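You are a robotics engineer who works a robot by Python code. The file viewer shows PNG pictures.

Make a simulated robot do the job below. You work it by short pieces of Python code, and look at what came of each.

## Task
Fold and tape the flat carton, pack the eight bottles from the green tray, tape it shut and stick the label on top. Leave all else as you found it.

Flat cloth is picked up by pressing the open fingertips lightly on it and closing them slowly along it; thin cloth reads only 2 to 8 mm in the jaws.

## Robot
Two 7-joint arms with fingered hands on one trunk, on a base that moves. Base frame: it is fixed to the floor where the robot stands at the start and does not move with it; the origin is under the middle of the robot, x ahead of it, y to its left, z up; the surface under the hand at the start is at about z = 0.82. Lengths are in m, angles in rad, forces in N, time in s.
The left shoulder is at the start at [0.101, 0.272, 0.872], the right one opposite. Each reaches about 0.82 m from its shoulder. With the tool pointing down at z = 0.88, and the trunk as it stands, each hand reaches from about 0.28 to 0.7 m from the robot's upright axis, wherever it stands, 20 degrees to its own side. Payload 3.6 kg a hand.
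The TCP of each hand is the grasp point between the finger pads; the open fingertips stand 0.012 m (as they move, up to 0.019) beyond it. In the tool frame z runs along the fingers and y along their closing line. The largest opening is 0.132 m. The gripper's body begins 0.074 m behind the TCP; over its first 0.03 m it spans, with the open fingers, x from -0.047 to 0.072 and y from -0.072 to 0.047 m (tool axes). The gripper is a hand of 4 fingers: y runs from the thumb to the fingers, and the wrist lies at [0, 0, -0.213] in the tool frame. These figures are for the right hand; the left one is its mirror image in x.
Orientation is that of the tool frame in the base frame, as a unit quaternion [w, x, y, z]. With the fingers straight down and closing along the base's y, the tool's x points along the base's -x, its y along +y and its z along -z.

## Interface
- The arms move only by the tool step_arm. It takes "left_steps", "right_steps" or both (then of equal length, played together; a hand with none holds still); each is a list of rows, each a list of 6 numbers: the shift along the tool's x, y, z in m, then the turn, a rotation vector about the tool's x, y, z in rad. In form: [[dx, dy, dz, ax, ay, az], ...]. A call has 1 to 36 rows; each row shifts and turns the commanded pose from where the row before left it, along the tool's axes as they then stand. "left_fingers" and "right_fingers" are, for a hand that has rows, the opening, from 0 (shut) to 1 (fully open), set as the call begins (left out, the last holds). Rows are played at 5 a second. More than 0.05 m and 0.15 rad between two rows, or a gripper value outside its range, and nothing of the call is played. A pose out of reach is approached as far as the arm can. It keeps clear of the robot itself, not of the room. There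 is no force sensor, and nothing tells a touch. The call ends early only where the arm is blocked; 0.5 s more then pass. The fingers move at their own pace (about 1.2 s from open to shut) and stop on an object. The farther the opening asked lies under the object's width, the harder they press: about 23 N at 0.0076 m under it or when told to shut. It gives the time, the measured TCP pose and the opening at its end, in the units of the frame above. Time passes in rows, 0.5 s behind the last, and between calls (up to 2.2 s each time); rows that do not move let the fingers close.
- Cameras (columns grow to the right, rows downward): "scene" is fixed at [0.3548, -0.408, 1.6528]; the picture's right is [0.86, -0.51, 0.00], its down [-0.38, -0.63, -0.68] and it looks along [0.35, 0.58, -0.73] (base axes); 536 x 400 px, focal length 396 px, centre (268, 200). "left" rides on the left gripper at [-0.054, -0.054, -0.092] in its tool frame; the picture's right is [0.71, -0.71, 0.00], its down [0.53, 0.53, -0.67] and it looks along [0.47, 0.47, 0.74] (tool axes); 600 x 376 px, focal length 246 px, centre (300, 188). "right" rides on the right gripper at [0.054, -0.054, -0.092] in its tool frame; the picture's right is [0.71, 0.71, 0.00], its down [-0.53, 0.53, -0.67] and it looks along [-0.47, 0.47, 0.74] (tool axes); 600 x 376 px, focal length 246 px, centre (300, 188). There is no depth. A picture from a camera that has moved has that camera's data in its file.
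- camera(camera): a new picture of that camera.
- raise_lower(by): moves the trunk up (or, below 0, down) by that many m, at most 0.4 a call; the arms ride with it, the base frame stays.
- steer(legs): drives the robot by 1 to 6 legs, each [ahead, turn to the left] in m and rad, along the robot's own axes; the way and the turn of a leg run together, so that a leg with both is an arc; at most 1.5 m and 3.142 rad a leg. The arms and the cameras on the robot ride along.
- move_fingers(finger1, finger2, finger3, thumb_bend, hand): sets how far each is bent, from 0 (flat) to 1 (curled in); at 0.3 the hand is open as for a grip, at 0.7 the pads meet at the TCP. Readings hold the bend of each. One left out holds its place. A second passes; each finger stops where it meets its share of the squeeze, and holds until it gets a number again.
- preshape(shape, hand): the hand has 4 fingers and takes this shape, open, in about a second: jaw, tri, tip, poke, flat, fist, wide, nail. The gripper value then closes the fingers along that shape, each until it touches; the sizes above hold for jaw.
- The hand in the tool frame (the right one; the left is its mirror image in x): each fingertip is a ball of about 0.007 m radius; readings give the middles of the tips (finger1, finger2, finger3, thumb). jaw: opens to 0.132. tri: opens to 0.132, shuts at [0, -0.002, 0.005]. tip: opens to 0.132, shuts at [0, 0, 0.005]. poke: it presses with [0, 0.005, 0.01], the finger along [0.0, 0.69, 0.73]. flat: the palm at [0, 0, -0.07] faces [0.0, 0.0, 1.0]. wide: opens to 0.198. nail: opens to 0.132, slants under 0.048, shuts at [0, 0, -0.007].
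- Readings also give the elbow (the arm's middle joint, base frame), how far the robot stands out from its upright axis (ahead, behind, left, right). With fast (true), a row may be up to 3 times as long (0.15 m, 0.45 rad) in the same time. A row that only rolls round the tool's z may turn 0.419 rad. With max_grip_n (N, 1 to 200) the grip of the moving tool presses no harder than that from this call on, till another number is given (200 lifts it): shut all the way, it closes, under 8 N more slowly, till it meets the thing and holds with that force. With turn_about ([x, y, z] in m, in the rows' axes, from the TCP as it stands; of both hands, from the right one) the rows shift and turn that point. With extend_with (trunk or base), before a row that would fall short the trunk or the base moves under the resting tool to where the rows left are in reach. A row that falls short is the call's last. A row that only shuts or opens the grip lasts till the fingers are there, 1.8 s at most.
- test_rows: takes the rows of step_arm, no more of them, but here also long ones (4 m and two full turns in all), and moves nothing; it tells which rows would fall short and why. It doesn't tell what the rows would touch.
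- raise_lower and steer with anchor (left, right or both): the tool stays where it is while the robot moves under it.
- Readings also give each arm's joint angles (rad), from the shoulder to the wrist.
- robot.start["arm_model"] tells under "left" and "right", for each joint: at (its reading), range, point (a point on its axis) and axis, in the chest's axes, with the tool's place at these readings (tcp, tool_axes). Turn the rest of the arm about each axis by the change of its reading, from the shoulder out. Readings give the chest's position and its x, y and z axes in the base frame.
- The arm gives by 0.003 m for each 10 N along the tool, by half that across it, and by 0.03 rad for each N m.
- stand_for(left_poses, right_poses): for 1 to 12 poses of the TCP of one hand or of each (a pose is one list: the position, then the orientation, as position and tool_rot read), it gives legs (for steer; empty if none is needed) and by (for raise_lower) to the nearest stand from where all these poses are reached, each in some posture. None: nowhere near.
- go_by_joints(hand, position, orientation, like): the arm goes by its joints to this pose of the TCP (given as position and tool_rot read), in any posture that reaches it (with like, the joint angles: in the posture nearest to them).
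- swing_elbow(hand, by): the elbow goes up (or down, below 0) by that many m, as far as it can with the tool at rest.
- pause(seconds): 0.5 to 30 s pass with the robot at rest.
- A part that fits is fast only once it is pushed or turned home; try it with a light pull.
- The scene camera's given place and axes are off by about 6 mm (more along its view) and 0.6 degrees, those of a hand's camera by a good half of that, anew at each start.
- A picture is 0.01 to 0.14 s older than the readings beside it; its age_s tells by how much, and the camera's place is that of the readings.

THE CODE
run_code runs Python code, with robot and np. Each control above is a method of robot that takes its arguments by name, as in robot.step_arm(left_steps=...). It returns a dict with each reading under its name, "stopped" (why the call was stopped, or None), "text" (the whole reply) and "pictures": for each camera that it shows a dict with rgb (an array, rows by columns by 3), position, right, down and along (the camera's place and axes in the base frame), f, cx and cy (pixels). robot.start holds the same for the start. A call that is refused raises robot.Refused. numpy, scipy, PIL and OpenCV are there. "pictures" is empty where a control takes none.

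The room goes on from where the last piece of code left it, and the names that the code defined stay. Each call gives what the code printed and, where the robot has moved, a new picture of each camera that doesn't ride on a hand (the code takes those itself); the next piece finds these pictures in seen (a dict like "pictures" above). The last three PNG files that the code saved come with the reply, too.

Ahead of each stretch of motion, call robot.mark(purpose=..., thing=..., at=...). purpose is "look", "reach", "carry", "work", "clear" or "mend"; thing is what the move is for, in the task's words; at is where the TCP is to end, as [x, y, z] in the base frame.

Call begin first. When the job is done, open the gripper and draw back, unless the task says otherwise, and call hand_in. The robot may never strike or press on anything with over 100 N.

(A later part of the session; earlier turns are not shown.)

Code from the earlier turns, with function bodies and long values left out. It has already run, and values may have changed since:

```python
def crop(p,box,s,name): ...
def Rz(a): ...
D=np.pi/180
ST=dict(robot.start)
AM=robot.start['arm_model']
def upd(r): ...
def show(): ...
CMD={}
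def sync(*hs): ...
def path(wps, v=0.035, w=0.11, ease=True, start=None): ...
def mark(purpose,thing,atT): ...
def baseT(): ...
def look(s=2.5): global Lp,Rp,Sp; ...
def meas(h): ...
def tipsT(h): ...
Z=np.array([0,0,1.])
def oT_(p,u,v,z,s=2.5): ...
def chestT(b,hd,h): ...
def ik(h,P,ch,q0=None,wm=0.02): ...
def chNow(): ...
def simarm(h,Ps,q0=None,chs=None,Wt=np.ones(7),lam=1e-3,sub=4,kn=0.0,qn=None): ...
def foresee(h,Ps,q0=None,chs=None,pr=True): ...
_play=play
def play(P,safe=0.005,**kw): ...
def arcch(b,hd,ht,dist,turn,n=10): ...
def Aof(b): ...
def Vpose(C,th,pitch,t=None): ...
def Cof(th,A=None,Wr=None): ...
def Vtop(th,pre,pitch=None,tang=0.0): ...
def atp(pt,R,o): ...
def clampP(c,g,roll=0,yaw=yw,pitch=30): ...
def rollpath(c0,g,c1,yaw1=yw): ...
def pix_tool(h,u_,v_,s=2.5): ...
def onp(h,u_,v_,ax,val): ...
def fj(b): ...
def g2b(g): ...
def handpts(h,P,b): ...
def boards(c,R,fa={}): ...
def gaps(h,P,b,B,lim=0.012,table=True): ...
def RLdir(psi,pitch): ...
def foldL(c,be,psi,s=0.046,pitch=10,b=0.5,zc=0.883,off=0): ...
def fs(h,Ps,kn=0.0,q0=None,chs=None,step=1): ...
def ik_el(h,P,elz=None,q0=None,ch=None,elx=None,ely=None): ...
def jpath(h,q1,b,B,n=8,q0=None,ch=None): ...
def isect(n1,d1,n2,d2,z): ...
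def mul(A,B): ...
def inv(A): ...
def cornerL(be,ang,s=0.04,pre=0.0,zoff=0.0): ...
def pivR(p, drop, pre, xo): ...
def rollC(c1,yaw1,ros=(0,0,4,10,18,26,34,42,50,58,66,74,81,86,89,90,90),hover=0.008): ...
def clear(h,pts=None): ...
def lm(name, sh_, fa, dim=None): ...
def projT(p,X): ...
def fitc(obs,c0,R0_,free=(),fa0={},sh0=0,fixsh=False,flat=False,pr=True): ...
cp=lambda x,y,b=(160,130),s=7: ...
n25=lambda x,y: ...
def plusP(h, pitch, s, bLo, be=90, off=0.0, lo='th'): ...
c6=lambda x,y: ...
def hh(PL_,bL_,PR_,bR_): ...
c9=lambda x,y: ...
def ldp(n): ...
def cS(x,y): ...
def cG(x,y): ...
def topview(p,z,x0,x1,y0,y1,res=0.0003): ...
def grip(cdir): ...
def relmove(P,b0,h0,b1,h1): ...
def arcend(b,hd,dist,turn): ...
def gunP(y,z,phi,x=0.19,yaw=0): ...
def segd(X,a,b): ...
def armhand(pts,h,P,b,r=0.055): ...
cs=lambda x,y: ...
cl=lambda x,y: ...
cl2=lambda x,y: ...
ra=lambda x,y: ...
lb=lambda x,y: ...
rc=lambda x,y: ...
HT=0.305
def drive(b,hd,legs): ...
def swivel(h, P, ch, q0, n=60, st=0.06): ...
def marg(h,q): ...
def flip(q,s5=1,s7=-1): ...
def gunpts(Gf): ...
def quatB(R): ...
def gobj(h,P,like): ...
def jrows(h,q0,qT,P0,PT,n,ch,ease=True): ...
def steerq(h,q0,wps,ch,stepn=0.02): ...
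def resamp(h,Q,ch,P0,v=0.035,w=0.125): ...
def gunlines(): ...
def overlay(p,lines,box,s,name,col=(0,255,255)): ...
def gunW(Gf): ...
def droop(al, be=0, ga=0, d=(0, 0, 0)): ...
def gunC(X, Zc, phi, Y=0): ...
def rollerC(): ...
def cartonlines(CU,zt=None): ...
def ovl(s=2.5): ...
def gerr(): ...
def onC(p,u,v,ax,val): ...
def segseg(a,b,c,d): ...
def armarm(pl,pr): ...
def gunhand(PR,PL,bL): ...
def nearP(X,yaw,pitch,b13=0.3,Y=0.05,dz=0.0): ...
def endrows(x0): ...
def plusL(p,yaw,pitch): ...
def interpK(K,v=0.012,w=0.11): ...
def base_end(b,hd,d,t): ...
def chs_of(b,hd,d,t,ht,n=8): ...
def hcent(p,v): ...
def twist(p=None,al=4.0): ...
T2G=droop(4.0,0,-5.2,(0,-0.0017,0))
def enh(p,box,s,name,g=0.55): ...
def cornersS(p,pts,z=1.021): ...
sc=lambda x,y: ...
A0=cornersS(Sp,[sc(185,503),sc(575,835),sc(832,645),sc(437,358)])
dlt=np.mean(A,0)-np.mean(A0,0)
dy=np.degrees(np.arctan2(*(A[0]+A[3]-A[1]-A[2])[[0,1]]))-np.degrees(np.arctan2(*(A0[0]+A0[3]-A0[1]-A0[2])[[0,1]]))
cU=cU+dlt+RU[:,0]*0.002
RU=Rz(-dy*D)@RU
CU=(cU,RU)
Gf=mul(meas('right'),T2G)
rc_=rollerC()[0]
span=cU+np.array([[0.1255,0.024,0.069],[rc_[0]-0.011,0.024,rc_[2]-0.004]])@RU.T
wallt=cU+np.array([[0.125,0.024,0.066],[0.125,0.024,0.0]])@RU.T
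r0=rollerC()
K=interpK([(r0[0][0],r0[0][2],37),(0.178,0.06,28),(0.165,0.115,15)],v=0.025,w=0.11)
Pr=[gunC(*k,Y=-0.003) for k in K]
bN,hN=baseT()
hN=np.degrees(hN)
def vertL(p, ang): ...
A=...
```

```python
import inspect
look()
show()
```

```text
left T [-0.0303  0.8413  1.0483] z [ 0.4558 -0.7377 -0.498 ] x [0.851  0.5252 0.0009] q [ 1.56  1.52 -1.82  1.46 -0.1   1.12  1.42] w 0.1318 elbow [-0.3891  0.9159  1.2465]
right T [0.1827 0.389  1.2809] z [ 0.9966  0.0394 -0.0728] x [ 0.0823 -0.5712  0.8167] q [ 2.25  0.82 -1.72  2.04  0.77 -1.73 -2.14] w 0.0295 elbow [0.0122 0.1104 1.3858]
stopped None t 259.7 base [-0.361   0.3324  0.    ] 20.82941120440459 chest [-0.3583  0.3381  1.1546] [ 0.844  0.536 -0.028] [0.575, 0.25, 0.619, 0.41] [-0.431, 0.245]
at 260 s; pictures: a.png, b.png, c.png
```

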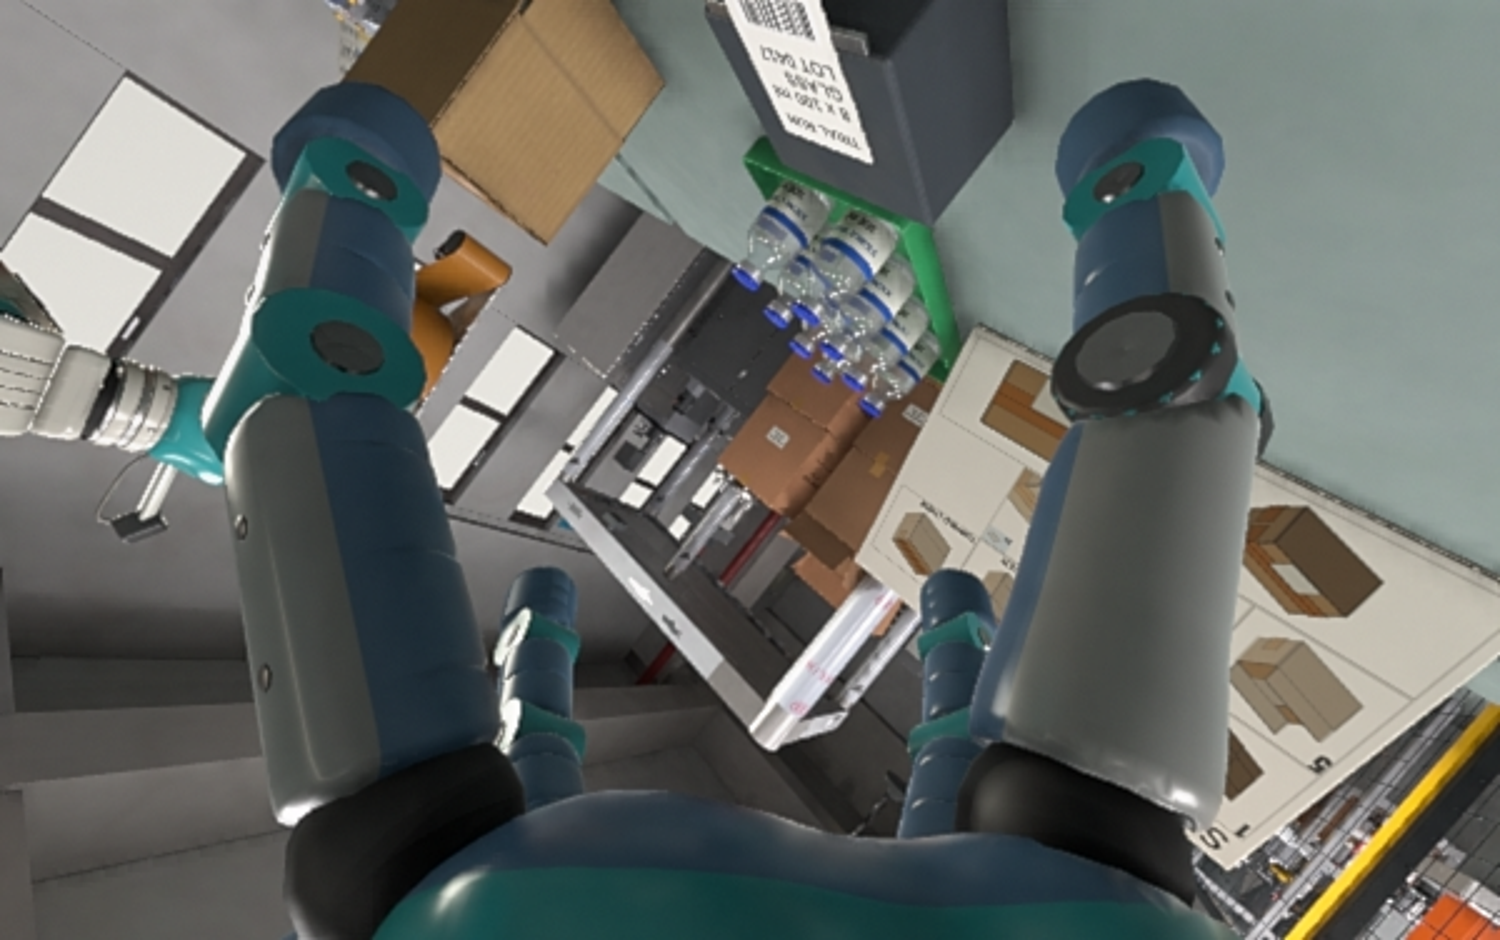

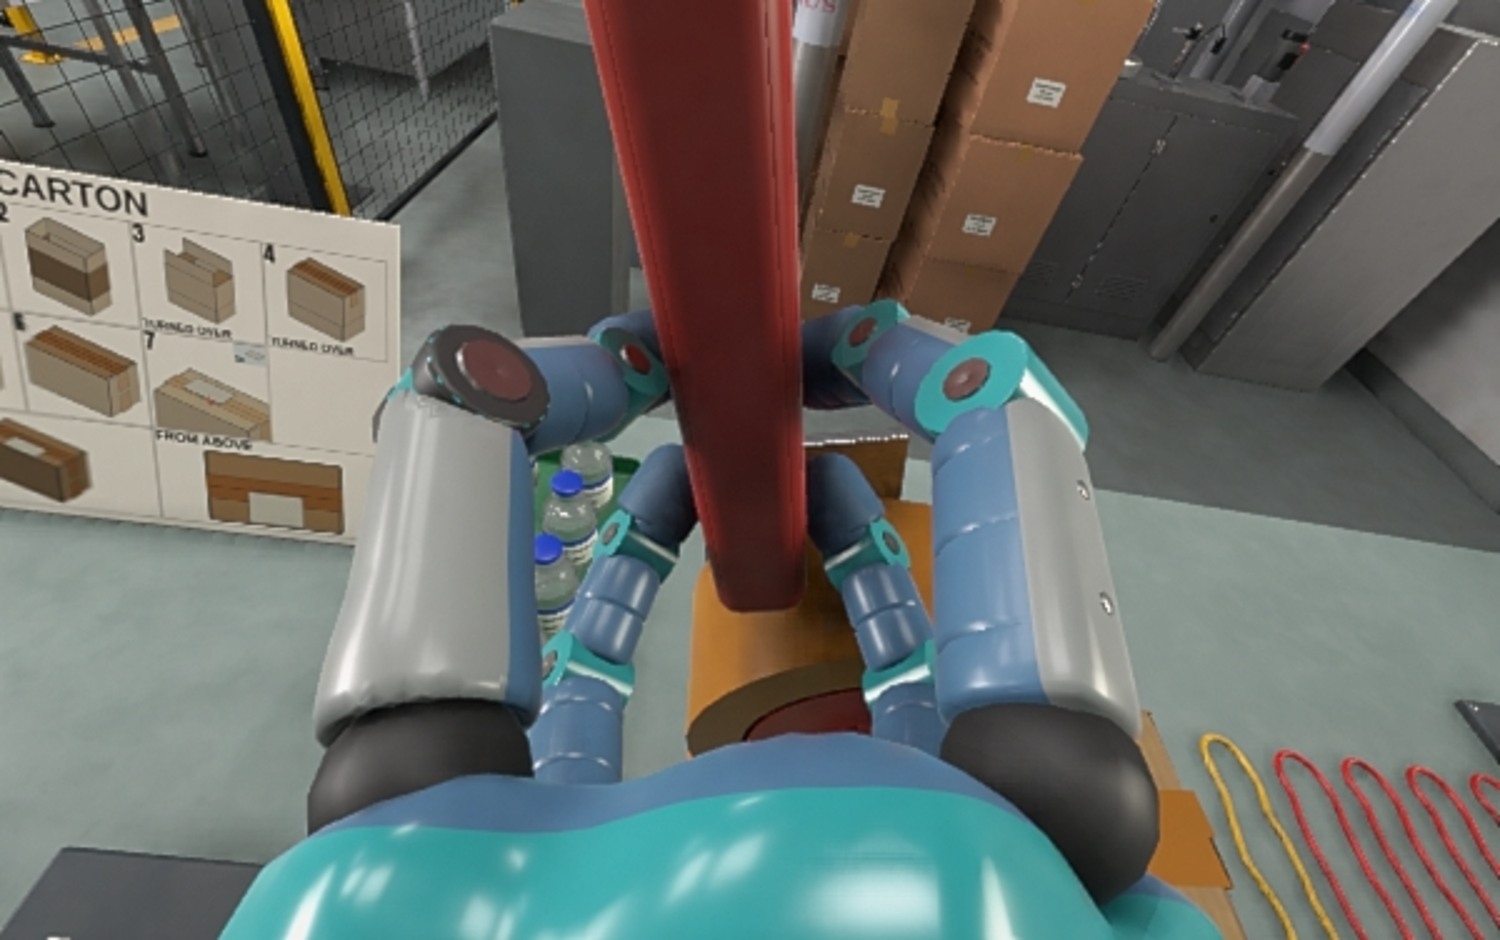

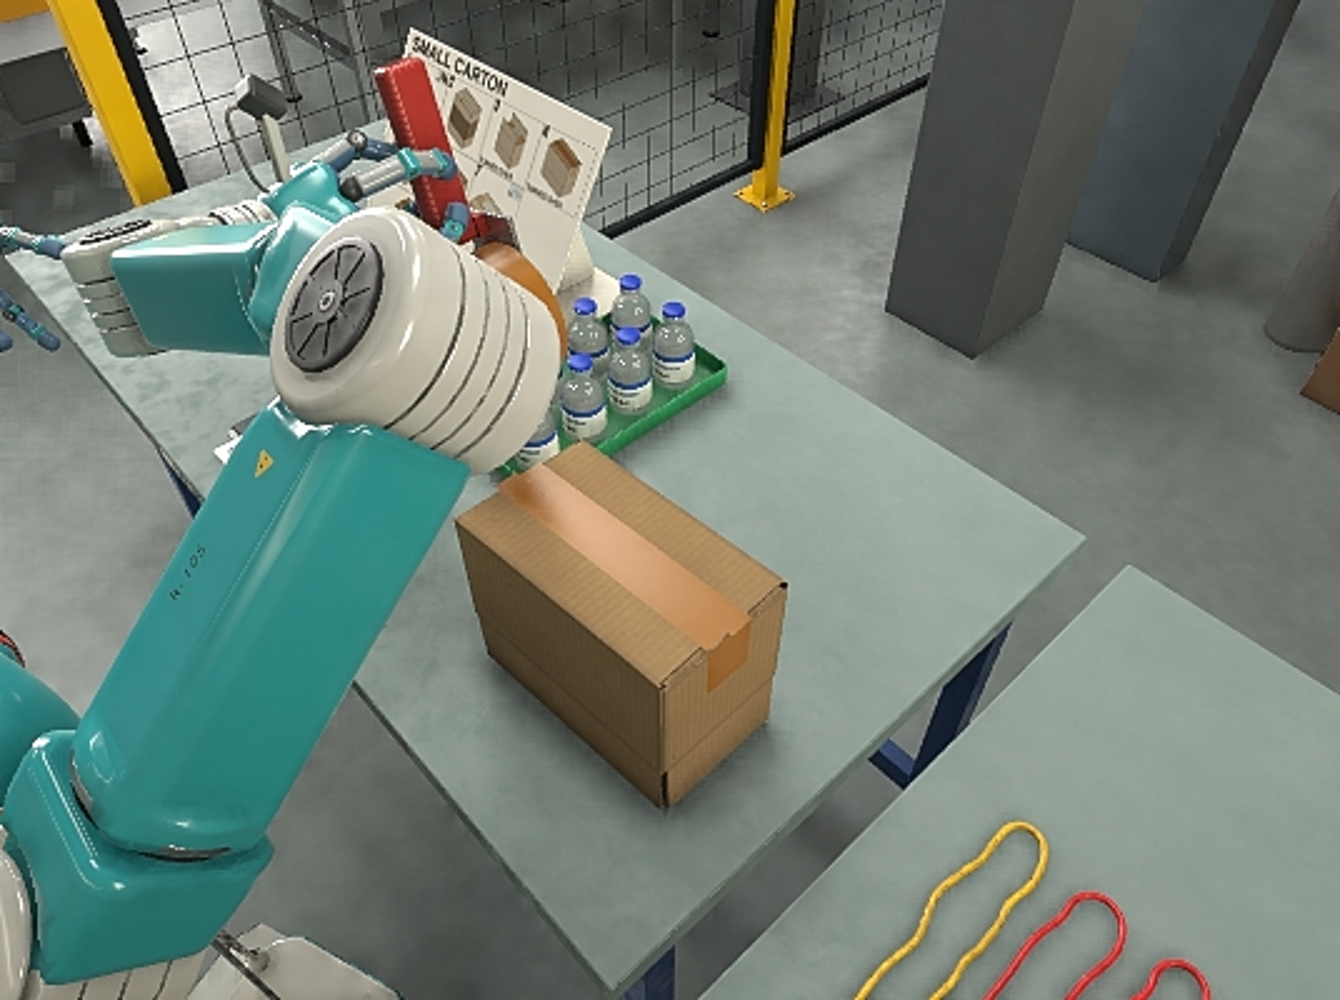

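```python
mark('reach','carton',[0.305,0.477,1.049])
r=robot.steer(legs=[[0.07,-46*D]]); upd(r); print(r['text'][:300]); sync(); show(); look(); ovl()
```

```text
time_s: 262.8
left_position: [0.6662, 0.3514, 1.0491]
left_tool_rot: [0.501, 0.865, -0.024, -0.014]
left_grip_width: 0.1318
left_shape: jaw
left_bend: [0.3, 0.3, 0.3, 0.3]
left_fingertips: [[-0.072, -0.0002, 0.0044], [0.0, 0.0728, 0.0055], [0.0733, 0.0, 0.0048], [0.0005, -0.0725, 0.0049]]
left_joint
left T [0.3139 0.4698 1.0487] z [-0.2218 -0.8384 -0.4979] x [ 0.9668 -0.2553 -0.0006] q [ 1.56  1.52 -1.82  1.46 -0.1   1.11  1.42] w 0.1318 elbow [0.1215 0.7824 1.2455]
right T [0.132 0.004 1.281] z [ 0.7067 -0.7041 -0.0695] x [-0.3673 -0.449   0.8145] q [ 2.25  0.82 -1.72  2.03  0.77 -1.74 -2.13] w 0.0292 elbow [-0.1897 -0.0627  1.388 ]
stopped None t 262.8 base [-0.2831  0.3684  0.    ] -25.694761760218253 chest [-0.2789  0.3634  1.1536] [ 0.97  -0.243 -0.028] [0.576, 0.261, 0.619, 0.409] [-0.431, 0.244]
at 263 s; pictures: scene, a.png, b.png, c.png
```

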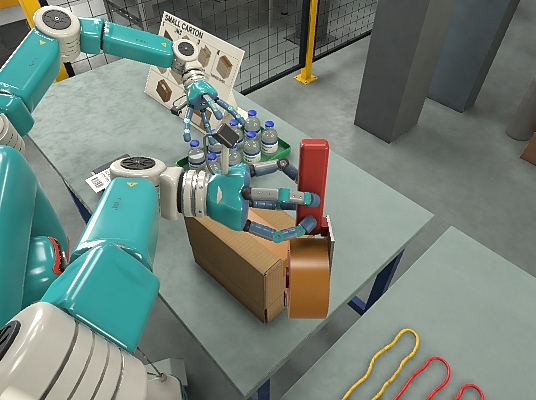

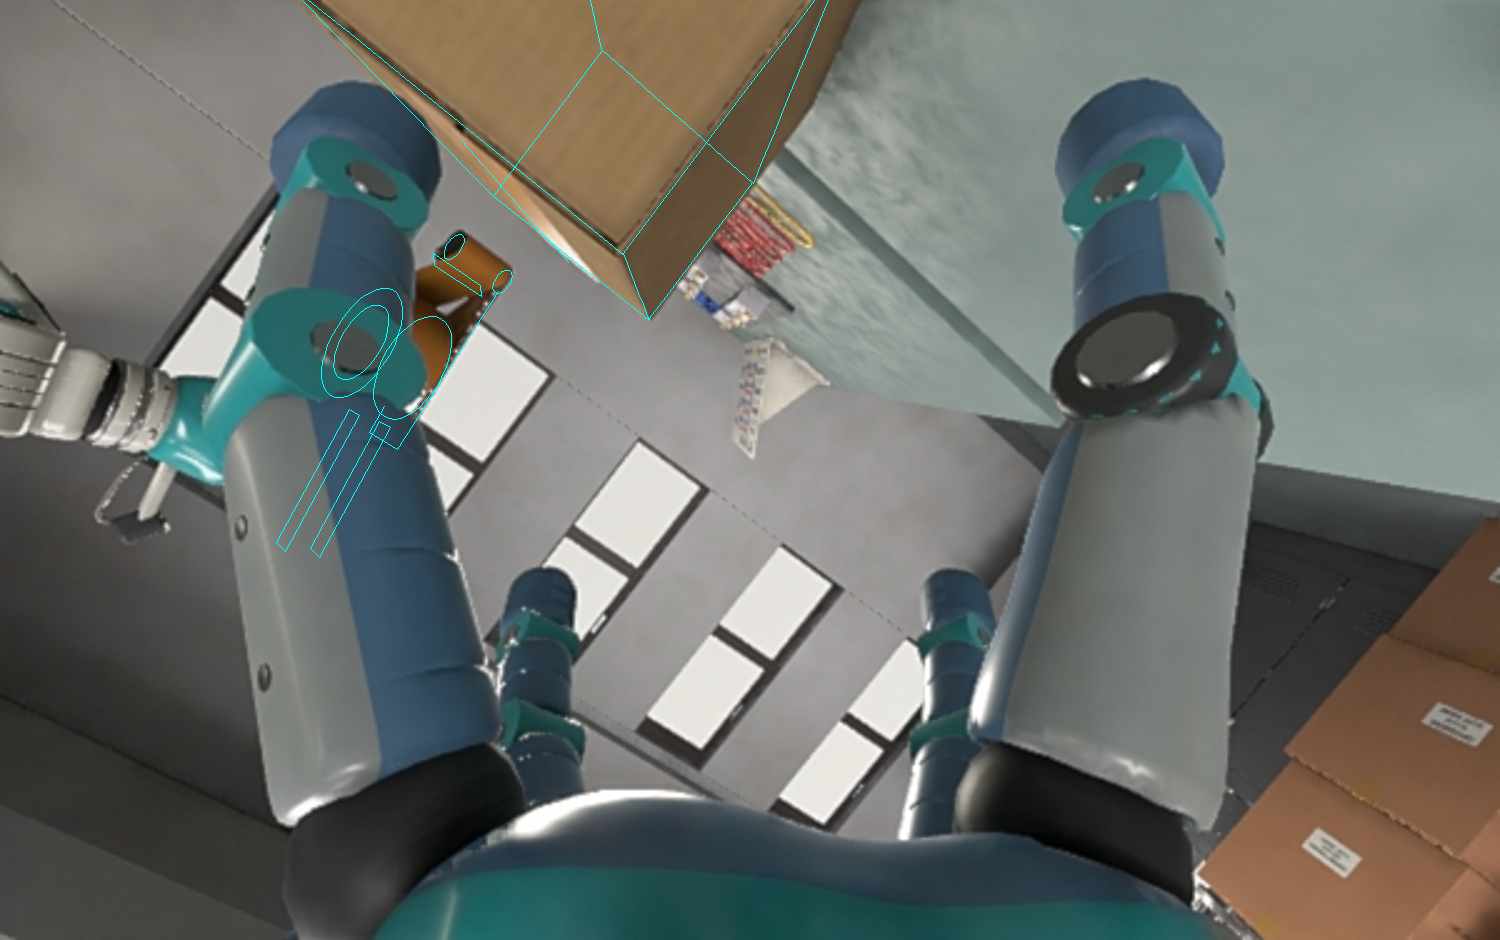

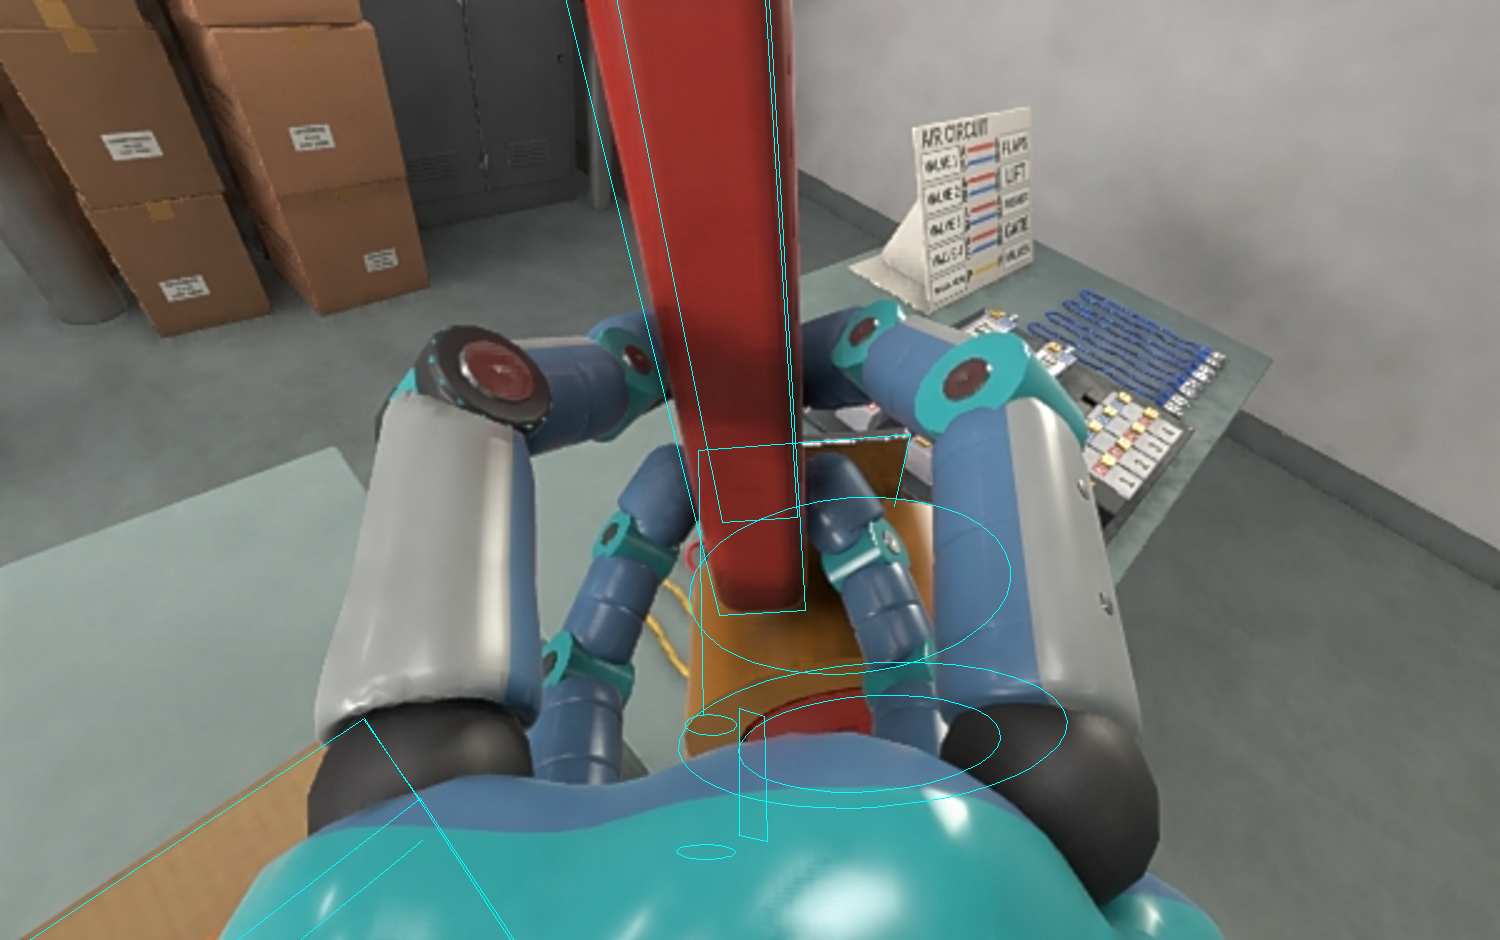

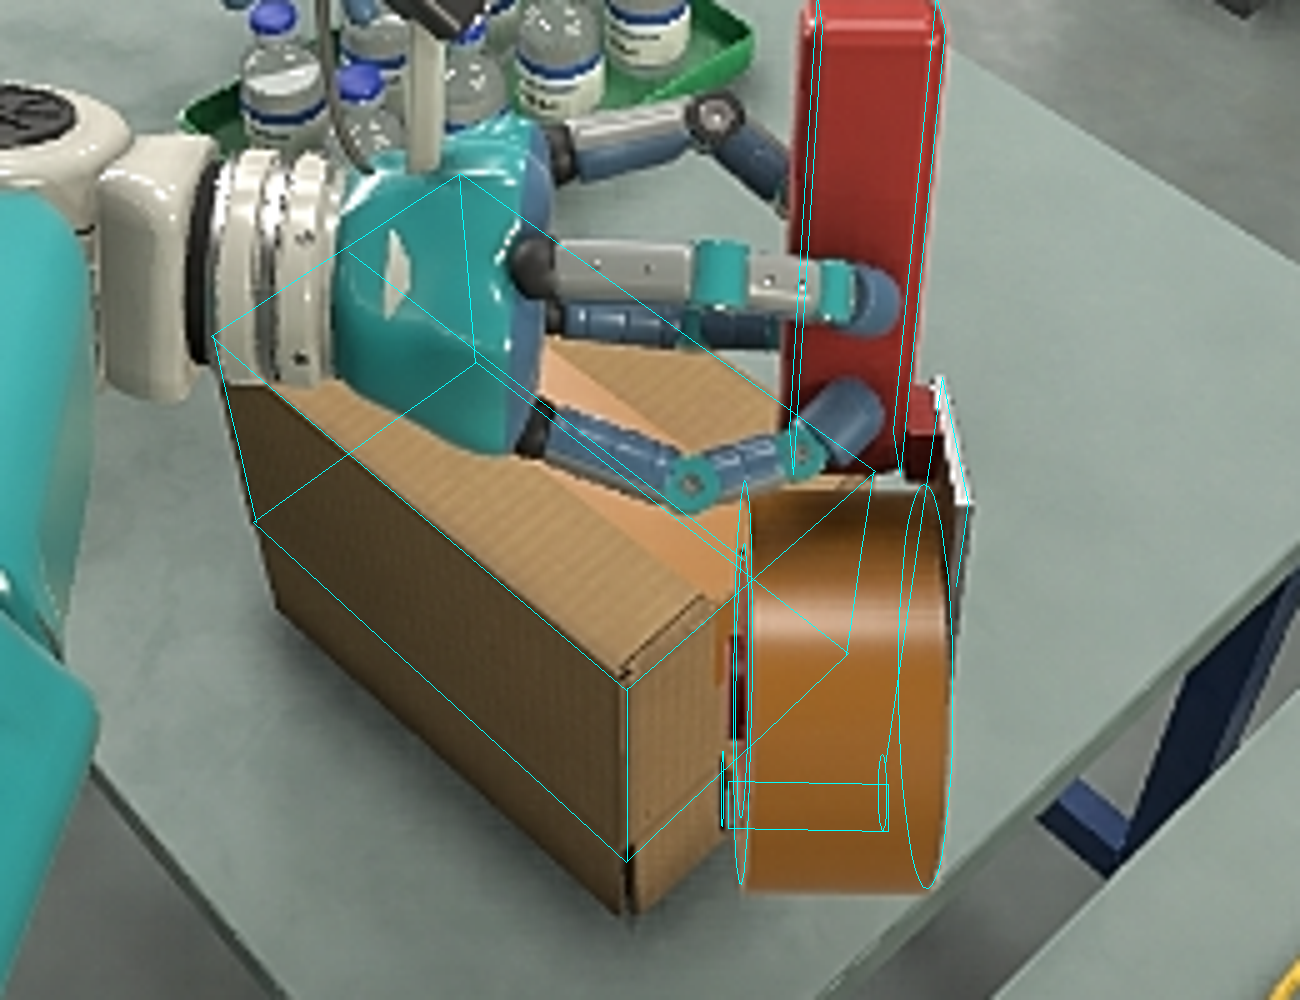

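```python
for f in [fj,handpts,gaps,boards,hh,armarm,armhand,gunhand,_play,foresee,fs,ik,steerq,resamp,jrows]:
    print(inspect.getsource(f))
for b in (0,0.1,0.15,0.2,0.25,0.3,0.35): print(b,np.round(fj(b),4).tolist())
```

```text
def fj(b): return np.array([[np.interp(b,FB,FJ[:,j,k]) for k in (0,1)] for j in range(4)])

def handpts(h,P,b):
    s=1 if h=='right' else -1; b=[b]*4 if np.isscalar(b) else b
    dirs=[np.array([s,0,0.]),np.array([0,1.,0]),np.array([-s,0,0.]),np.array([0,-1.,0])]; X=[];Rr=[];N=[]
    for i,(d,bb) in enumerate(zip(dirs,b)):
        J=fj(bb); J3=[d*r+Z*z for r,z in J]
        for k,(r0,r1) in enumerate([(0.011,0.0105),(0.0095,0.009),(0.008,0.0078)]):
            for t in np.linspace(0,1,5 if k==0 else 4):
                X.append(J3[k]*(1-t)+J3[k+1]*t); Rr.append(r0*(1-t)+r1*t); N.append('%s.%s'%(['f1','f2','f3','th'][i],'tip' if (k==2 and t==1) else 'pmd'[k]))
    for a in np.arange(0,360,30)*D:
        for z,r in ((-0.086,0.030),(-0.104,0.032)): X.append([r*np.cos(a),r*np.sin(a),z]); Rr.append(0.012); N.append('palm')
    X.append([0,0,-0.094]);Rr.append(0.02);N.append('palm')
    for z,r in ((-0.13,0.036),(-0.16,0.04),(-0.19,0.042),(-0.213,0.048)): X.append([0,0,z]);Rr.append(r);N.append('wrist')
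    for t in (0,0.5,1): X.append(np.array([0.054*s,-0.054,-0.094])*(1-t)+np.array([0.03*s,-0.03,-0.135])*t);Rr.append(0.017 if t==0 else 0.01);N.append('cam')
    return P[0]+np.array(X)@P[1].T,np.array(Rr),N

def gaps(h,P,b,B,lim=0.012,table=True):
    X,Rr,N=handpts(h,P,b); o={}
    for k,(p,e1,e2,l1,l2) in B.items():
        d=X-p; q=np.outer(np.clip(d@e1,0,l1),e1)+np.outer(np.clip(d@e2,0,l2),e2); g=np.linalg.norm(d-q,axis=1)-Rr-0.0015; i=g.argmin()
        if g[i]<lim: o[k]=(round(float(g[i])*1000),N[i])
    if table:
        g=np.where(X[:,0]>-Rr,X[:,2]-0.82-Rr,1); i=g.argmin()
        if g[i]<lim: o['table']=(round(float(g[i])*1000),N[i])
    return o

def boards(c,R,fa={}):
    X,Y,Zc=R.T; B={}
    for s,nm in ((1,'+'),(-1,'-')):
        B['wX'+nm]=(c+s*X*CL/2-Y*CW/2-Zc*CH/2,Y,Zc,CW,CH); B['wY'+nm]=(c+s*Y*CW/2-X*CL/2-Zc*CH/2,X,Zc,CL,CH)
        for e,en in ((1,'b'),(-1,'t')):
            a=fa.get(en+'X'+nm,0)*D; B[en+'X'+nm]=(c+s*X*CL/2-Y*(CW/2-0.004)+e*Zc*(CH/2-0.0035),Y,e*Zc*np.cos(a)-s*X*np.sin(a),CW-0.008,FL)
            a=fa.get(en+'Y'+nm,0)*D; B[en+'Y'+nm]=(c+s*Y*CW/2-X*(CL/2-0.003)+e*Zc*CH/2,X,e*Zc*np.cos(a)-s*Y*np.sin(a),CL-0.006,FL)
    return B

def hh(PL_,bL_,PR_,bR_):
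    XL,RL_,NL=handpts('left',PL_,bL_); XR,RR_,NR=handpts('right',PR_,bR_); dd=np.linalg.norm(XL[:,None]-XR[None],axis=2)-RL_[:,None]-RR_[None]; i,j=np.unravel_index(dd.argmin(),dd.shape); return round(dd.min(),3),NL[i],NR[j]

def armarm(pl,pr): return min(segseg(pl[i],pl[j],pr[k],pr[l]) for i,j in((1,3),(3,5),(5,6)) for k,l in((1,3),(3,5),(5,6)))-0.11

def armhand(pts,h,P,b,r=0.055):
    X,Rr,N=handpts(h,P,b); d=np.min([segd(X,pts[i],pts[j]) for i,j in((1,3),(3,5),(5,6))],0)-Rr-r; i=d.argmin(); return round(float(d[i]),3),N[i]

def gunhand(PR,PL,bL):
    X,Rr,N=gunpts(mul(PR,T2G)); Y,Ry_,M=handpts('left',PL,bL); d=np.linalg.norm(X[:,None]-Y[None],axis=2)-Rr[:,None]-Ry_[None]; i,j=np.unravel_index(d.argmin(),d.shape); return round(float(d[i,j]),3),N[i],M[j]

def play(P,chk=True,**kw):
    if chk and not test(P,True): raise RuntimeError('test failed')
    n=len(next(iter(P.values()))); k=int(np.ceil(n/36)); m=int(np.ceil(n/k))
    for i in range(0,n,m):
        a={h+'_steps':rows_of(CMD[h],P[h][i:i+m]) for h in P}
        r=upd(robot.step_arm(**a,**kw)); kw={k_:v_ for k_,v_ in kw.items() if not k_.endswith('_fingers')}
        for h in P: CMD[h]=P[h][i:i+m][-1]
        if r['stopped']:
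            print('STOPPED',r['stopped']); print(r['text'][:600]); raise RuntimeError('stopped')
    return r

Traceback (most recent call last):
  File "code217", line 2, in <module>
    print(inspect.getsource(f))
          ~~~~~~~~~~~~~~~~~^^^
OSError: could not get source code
at 263 s; pictures: none, as the robot has not moved
```

```python
for b in (0,0.1,0.15,0.2,0.25,0.3,0.35): print(b,np.round(fj(b),4).tolist())
print(np.array(AM['left']['range']))
```

```text
0 [[0.034, -0.087], [0.07, -0.052], [0.091, -0.032], [0.1056, -0.018]]
0.1 [[0.034, -0.087], [0.065, -0.0479], [0.0826, -0.0245], [0.094, -0.0086]]
0.15 [[0.034, -0.087], [0.0625, -0.0459], [0.0783, -0.0208], [0.0882, -0.0039]]
0.2 [[0.034, -0.087], [0.0609, -0.0448], [0.0745, -0.0186], [0.083, -0.0007]]
0.25 [[0.034, -0.087], [0.0594, -0.0439], [0.0708, -0.0168], [0.078, 0.0021]]
0.3 [[0.034, -0.087], [0.058, -0.043], [0.067, -0.015], [0.073, 0.005]]
0.35 [[0.034, -0.087], [0.0584, -0.043], [0.0624, -0.015], [0.0647, 0.005]]
[[-1.1519  2.9671]
 [-0.4014  2.5656]
 [-2.5656  2.5656]
 [ 0.0349  2.5133]
 [-2.8623  2.8623]
 [-2.0071  2.0071]
 [-3.002   3.002 ]]
at 263 s; pictures: none, as the robot has not moved
```

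```python
cT=np.array([0.1915,0.2063])
A1=vertL([0.205,0.24,1.075],2.9); A2=vertL([cT[0],cT[1],1.055],2.9); A3=vertL([cT[0],cT[1],1.0155],2.9)
cU2=np.array([0.19,0.24,0.955]); 
RU0=RU.copy(); cU0=cU.copy(); CU0=CU
Wt_=mul((cU2,Rz(-2.9*D)@RU),mul(inv(CU),gunC(-0.215,0.115,-10)))
print(Wt_[0],Wt_[1][:,2])
P=path({'left':[A1,A2],'right':[Wt_,None]},v=[0.035,0.02],w=0.12)
oL=fs('left',P['left'],step=2); oR=fs('right',P['right'],step=3)
for i in range(0,len(oL),2): print(i,round(armarm(oL[i][1],oR[i][1]),3),gunhand(P['right'][i],P['left'][i],0.2),hh(P['left'][i],0.2,P['right'][i],0.6),gaps('left',P['left'][i],[0.12,0,0.12,0],boards(cU,RU,dict(bXp=90,**{'bX+':90,'bX-':90,'bY+':90,'bY-':90})),0.03))
Tn=[vertL([*(cT+(cU2[:2]-cT)*s),1.0155],2.9-s*185) for s in np.linspace(0,1,14)]
o2=fs('left',Tn,q0=oL[-1][0],step=2)
print([round(armarm(o[1],oR[-1][1]),3) for o in o2])
```

```text
[ 0.1857 -0.0473  1.2679] [ 0.9976  0.0114 -0.0681]
0 [0.307 0.456 1.05 ] q [ 1.62  1.51 -1.84  1.52 -0.17  1.04  1.52] elb [0.12 0.78 1.25] wr [0.34 0.58 1.14] {'card': 0.005} 
2 [0.286 0.412 1.055] q [ 1.83  1.45 -1.95  1.67 -0.42  0.89  1.89] elb [0.12 0.76 1.28] wr [0.31 0.52 1.17] {} 
4 [0.259 0.355 1.062] q [ 2.09  1.24 -2.1   1.74 -0.65  0.83  2.35] elb [0.13 0.69 1.33] wr [0.27 0.43 1.2 ] {} 
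6 [0.233 0.298 1.068] q [ 2.24  0.93 -2.17  1.65 -0.69  0.93  2.67] elb [0.12 0.6  1.37] wr [0.24 0.34 1.22] {} 
8 [0.212 0.254 1.073] q [ 2.28  0.67 -2.18  1.48 -0.65  1.1   2.82] elb [0.1  0.52 1.38] wr [0.21 0.26 1.23] {} 
10 [0.201 0.23  1.069] q [ 2.28  0.56 -2.17  1.38 -0.63  1.17  2.86] elb [0.1  0.48 1.37] wr [0.2  0.23 1.23] {} 
12 [0.192 0.206 1.055] q [ 2.25  0.48 -2.16  1.32 -0.62  1.15  2.88] elb [0.09 0.46 1.36] wr [0.19 0.21 1.21] {} 
0 [0.135 0.001 1.28 ] q [ 2.24  0.86 -1.72  2.04  0.74 -1.68 -2.13] elb [-0.2  -0.07  1.38] wr [0.02 0.11 1.29] {} 
3 [ 0.152 -0.015  1.276] q [ 2.15  1.04 -1.69  2.1   0.61 -1.36 -2.11] elb [-0.23 -0.12  1.36] wr [0.01 0.06 1.29] {} 
6 [ 0.172 -0.034  1.271] q [ 2.    1.22 -1.64  2.06  0.46 -0.89 -2.07] elb [-0.27 -0.16  1.33] wr [ 0.02 -0.    1.29] {} 
9 [ 0.186 -0.047  1.268] q [ 1.88  1.29 -1.58  1.96  0.35 -0.54 -2.  ] elb [-0.29 -0.18  1.3 ] wr [ 0.03 -0.05  1.28] {} 
12 [ 0.186 -0.047  1.268] q [ 1.88  1.29 -1.58  1.96  0.35 -0.54 -2.  ] elb [-0.29 -0.18  1.3 ] wr [ 0.03 -0.05  1.28] {} 
0 0.37 (0.426, 'roll', 'f2.tip') (np.float64(0.397), 'f2.tip', 'wrist') {}
2 0.4 (0.36, 'roller', 'f2.tip') (np.float64(0.356), 'f2.tip', 'f3.p') {}
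4 0.373 (0.273, 'roller', 'f2.tip') (np.float64(0.302), 'f2.tip', 'f3.p') {}
6 0.304 (0.19, 'roller', 'f2.tip') (np.float64(0.26), 'f2.tip', 'f3.p') {}
8 0.249 (0.13, 'roller', 'f2.tip') (np.float64(0.225), 'wrist', 'f3.p') {}
10 0.219 (0.103, 'roller', 'f2.tip') (np.float64(0.189), 'wrist', 'f3.p') {}
12 0.193 (0.08, 'roller', 'f2.tip') (np.float64(0.163), 'wrist', 'f3.p') {}
0 [0.192 0.206 1.016] q [ 2.2   0.45 -2.18  1.35 -0.64  1.07  2.9 ] elb [0.1  0.45 1.35] wr [0.19 0.21 1.17] {} 
2 [0.191 0.211 1.016] q [ 2.15  0.5  -2.09  1.38 -0.76  1.1   2.47] elb [0.11 0.47 1.34] wr [0.19 0.21 1.17] {} 
4 [0.191 0.217 1.016] q [ 2.1   0.55 -2.    1.41 -0.85  1.14  2.03] elb [0.12 0.48 1.33] wr [0.19 0.22 1.17] {} 
6 [0.191 0.222 1.016] q [ 2.06  0.59 -1.92  1.43 -0.94  1.18  1.58] elb [0.13 0.49 1.32] wr [0.19 0.22 1.17] {} 
8 [0.191 0.227 1.016] q [ 2.01  0.62 -1.85  1.45 -1.01  1.22  1.12] elb [0.14 0.5  1.31] wr [0.19 0.23 1.17] {} 
10 [0.19  0.232 1.016] q [ 1.97  0.65 -1.78  1.48 -1.08  1.26  0.66] elb [0.15 0.51 1.3 ] wr [0.19 0.23 1.17] {} 
12 [0.19  0.237 1.016] q [ 1.92  0.67 -1.72  1.5  -1.13  1.3   0.19] elb [0.16 0.52 1.29] wr [0.19 0.24 1.17] {} 
13 [0.19  0.24  1.016] q [ 1.9   0.68 -1.69  1.51 -1.15  1.32 -0.05] elb [0.16 0.52 1.29] wr [0.19 0.24 1.17] {} 
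[np.float64(0.197), np.float64(0.199), np.float64(0.202), np.float64(0.204), np.float64(0.206), np.float64(0.208), np.float64(0.21), np.float64(0.212), np.float64(0.214), np.float64(0.216), np.float64(0.219), np.float64(0.221), np.float64(0.223), np.float64(0.225)]
at 263 s; pictures: none, as the robot has not moved
```

```python
mark('reach','carton',A3[0])
P=path({'left':[A1,A2],'right':[Wt_,None]},v=[0.04,0.025],w=0.13)
play(P,safe=0.0)
upd(robot.move_fingers(finger1=0.16,finger2=0.0,finger3=0.16,thumb_bend=0.0,hand='left'))
show(); print(ST['left_bend'],np.round((tipsT('left')-cU)@RU,4)); look(); ovl()
```

```text
left elbow z 1.253..1.378 end [0.1  0.46 1.36] q [ 2.24  0.49 -2.13  1.32 -0.65  1.17  2.9 ] min|q6| 0.84 margin 0.10 (j7) err 0.000 {'card': 0.008}
  right elbow z 1.299..1.381 end [-0.28 -0.18  1.3 ] q [ 1.86  1.29 -1.55  1.96  0.36 -0.55 -2.02] min|q6| 0.55 margin 0.34 (j6) err 0.000 {}
Traceback (most recent call last):
  File "code220", line 3, in <module>
    play(P,safe=0.0)
    ~~~~^^^^^^^^^^^^
  File "code91", line 13, in play
    try: return _play(P,**kw)
                ~~~~~^^^^^^^^
  File "code12", line 52, in play
    r=upd(robot.step_arm(**a,**kw)); kw={k_:v_ for k_,v_ in kw.items() if not k_.endswith('_fingers')}
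          ~~~~~~~~~~~~~~^^^^^^^^^^
Refused: row 5 steps farther than a row can; nothing moved
at 263 s; pictures: scene
```

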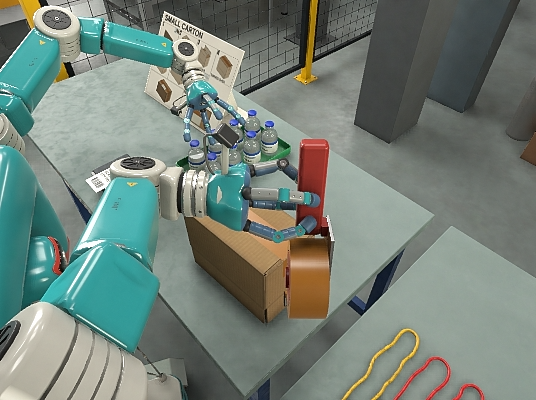

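```python
P=path({'left':[A1,A2],'right':[Wt_,None]},v=[0.035,0.025],w=0.115)
play(P,safe=0.0)
upd(robot.move_fingers(finger1=0.16,finger2=0.0,finger3=0.16,thumb_bend=0.0,hand='left'))
show(); print(ST['left_bend'],np.round((tipsT('left')-cU)@RU,4)); look(); ovl()
```

```text
left elbow z 1.252..1.378 end [0.1  0.46 1.36] q [ 2.23  0.49 -2.13  1.32 -0.65  1.17  2.9 ] min|q6| 0.84 margin 0.10 (j7) err 0.000 {'card': 0.005}
  right elbow z 1.298..1.382 end [-0.28 -0.18  1.3 ] q [ 1.85  1.29 -1.55  1.96  0.36 -0.55 -2.02] min|q6| 0.55 margin 0.33 (j6) err 0.000 {}
left T [0.193  0.2068 1.0546] z [ 0.002  -0.0004 -1.    ] x [0.9987 0.051  0.002 ] q [ 2.25  0.49 -2.14  1.33 -0.64  1.16  2.9 ] w 0.1158 elbow [0.0957 0.4643 1.3635]
right T [ 0.1854 -0.0457  1.2659] z [ 0.9976  0.0097 -0.0687] x [ 0.0424 -0.8699  0.4914] q [ 1.87  1.29 -1.57  1.98  0.35 -0.56 -2.  ] w 0.0293 elbow [-0.2834 -0.1804  1.3036]
stopped None t 267.8 base [-0.2831  0.3684  0.    ] -25.694761760218253 chest [-0.279   0.3632  1.1535] [ 0.97  -0.243 -0.028] [0.623, 0.258, 0.338, 0.565] [-0.431, 0.244]
[0.16, 0.03, 0.15, 0.0] [[ 0.0004  0.0859  0.1022]
 [-0.0979 -0.0014  0.1106]
 [ 0.0001 -0.0885  0.1014]
 [ 0.0977 -0.0016  0.1115]]
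at 268 s; pictures: scene, a.png, b.png, c.png
```

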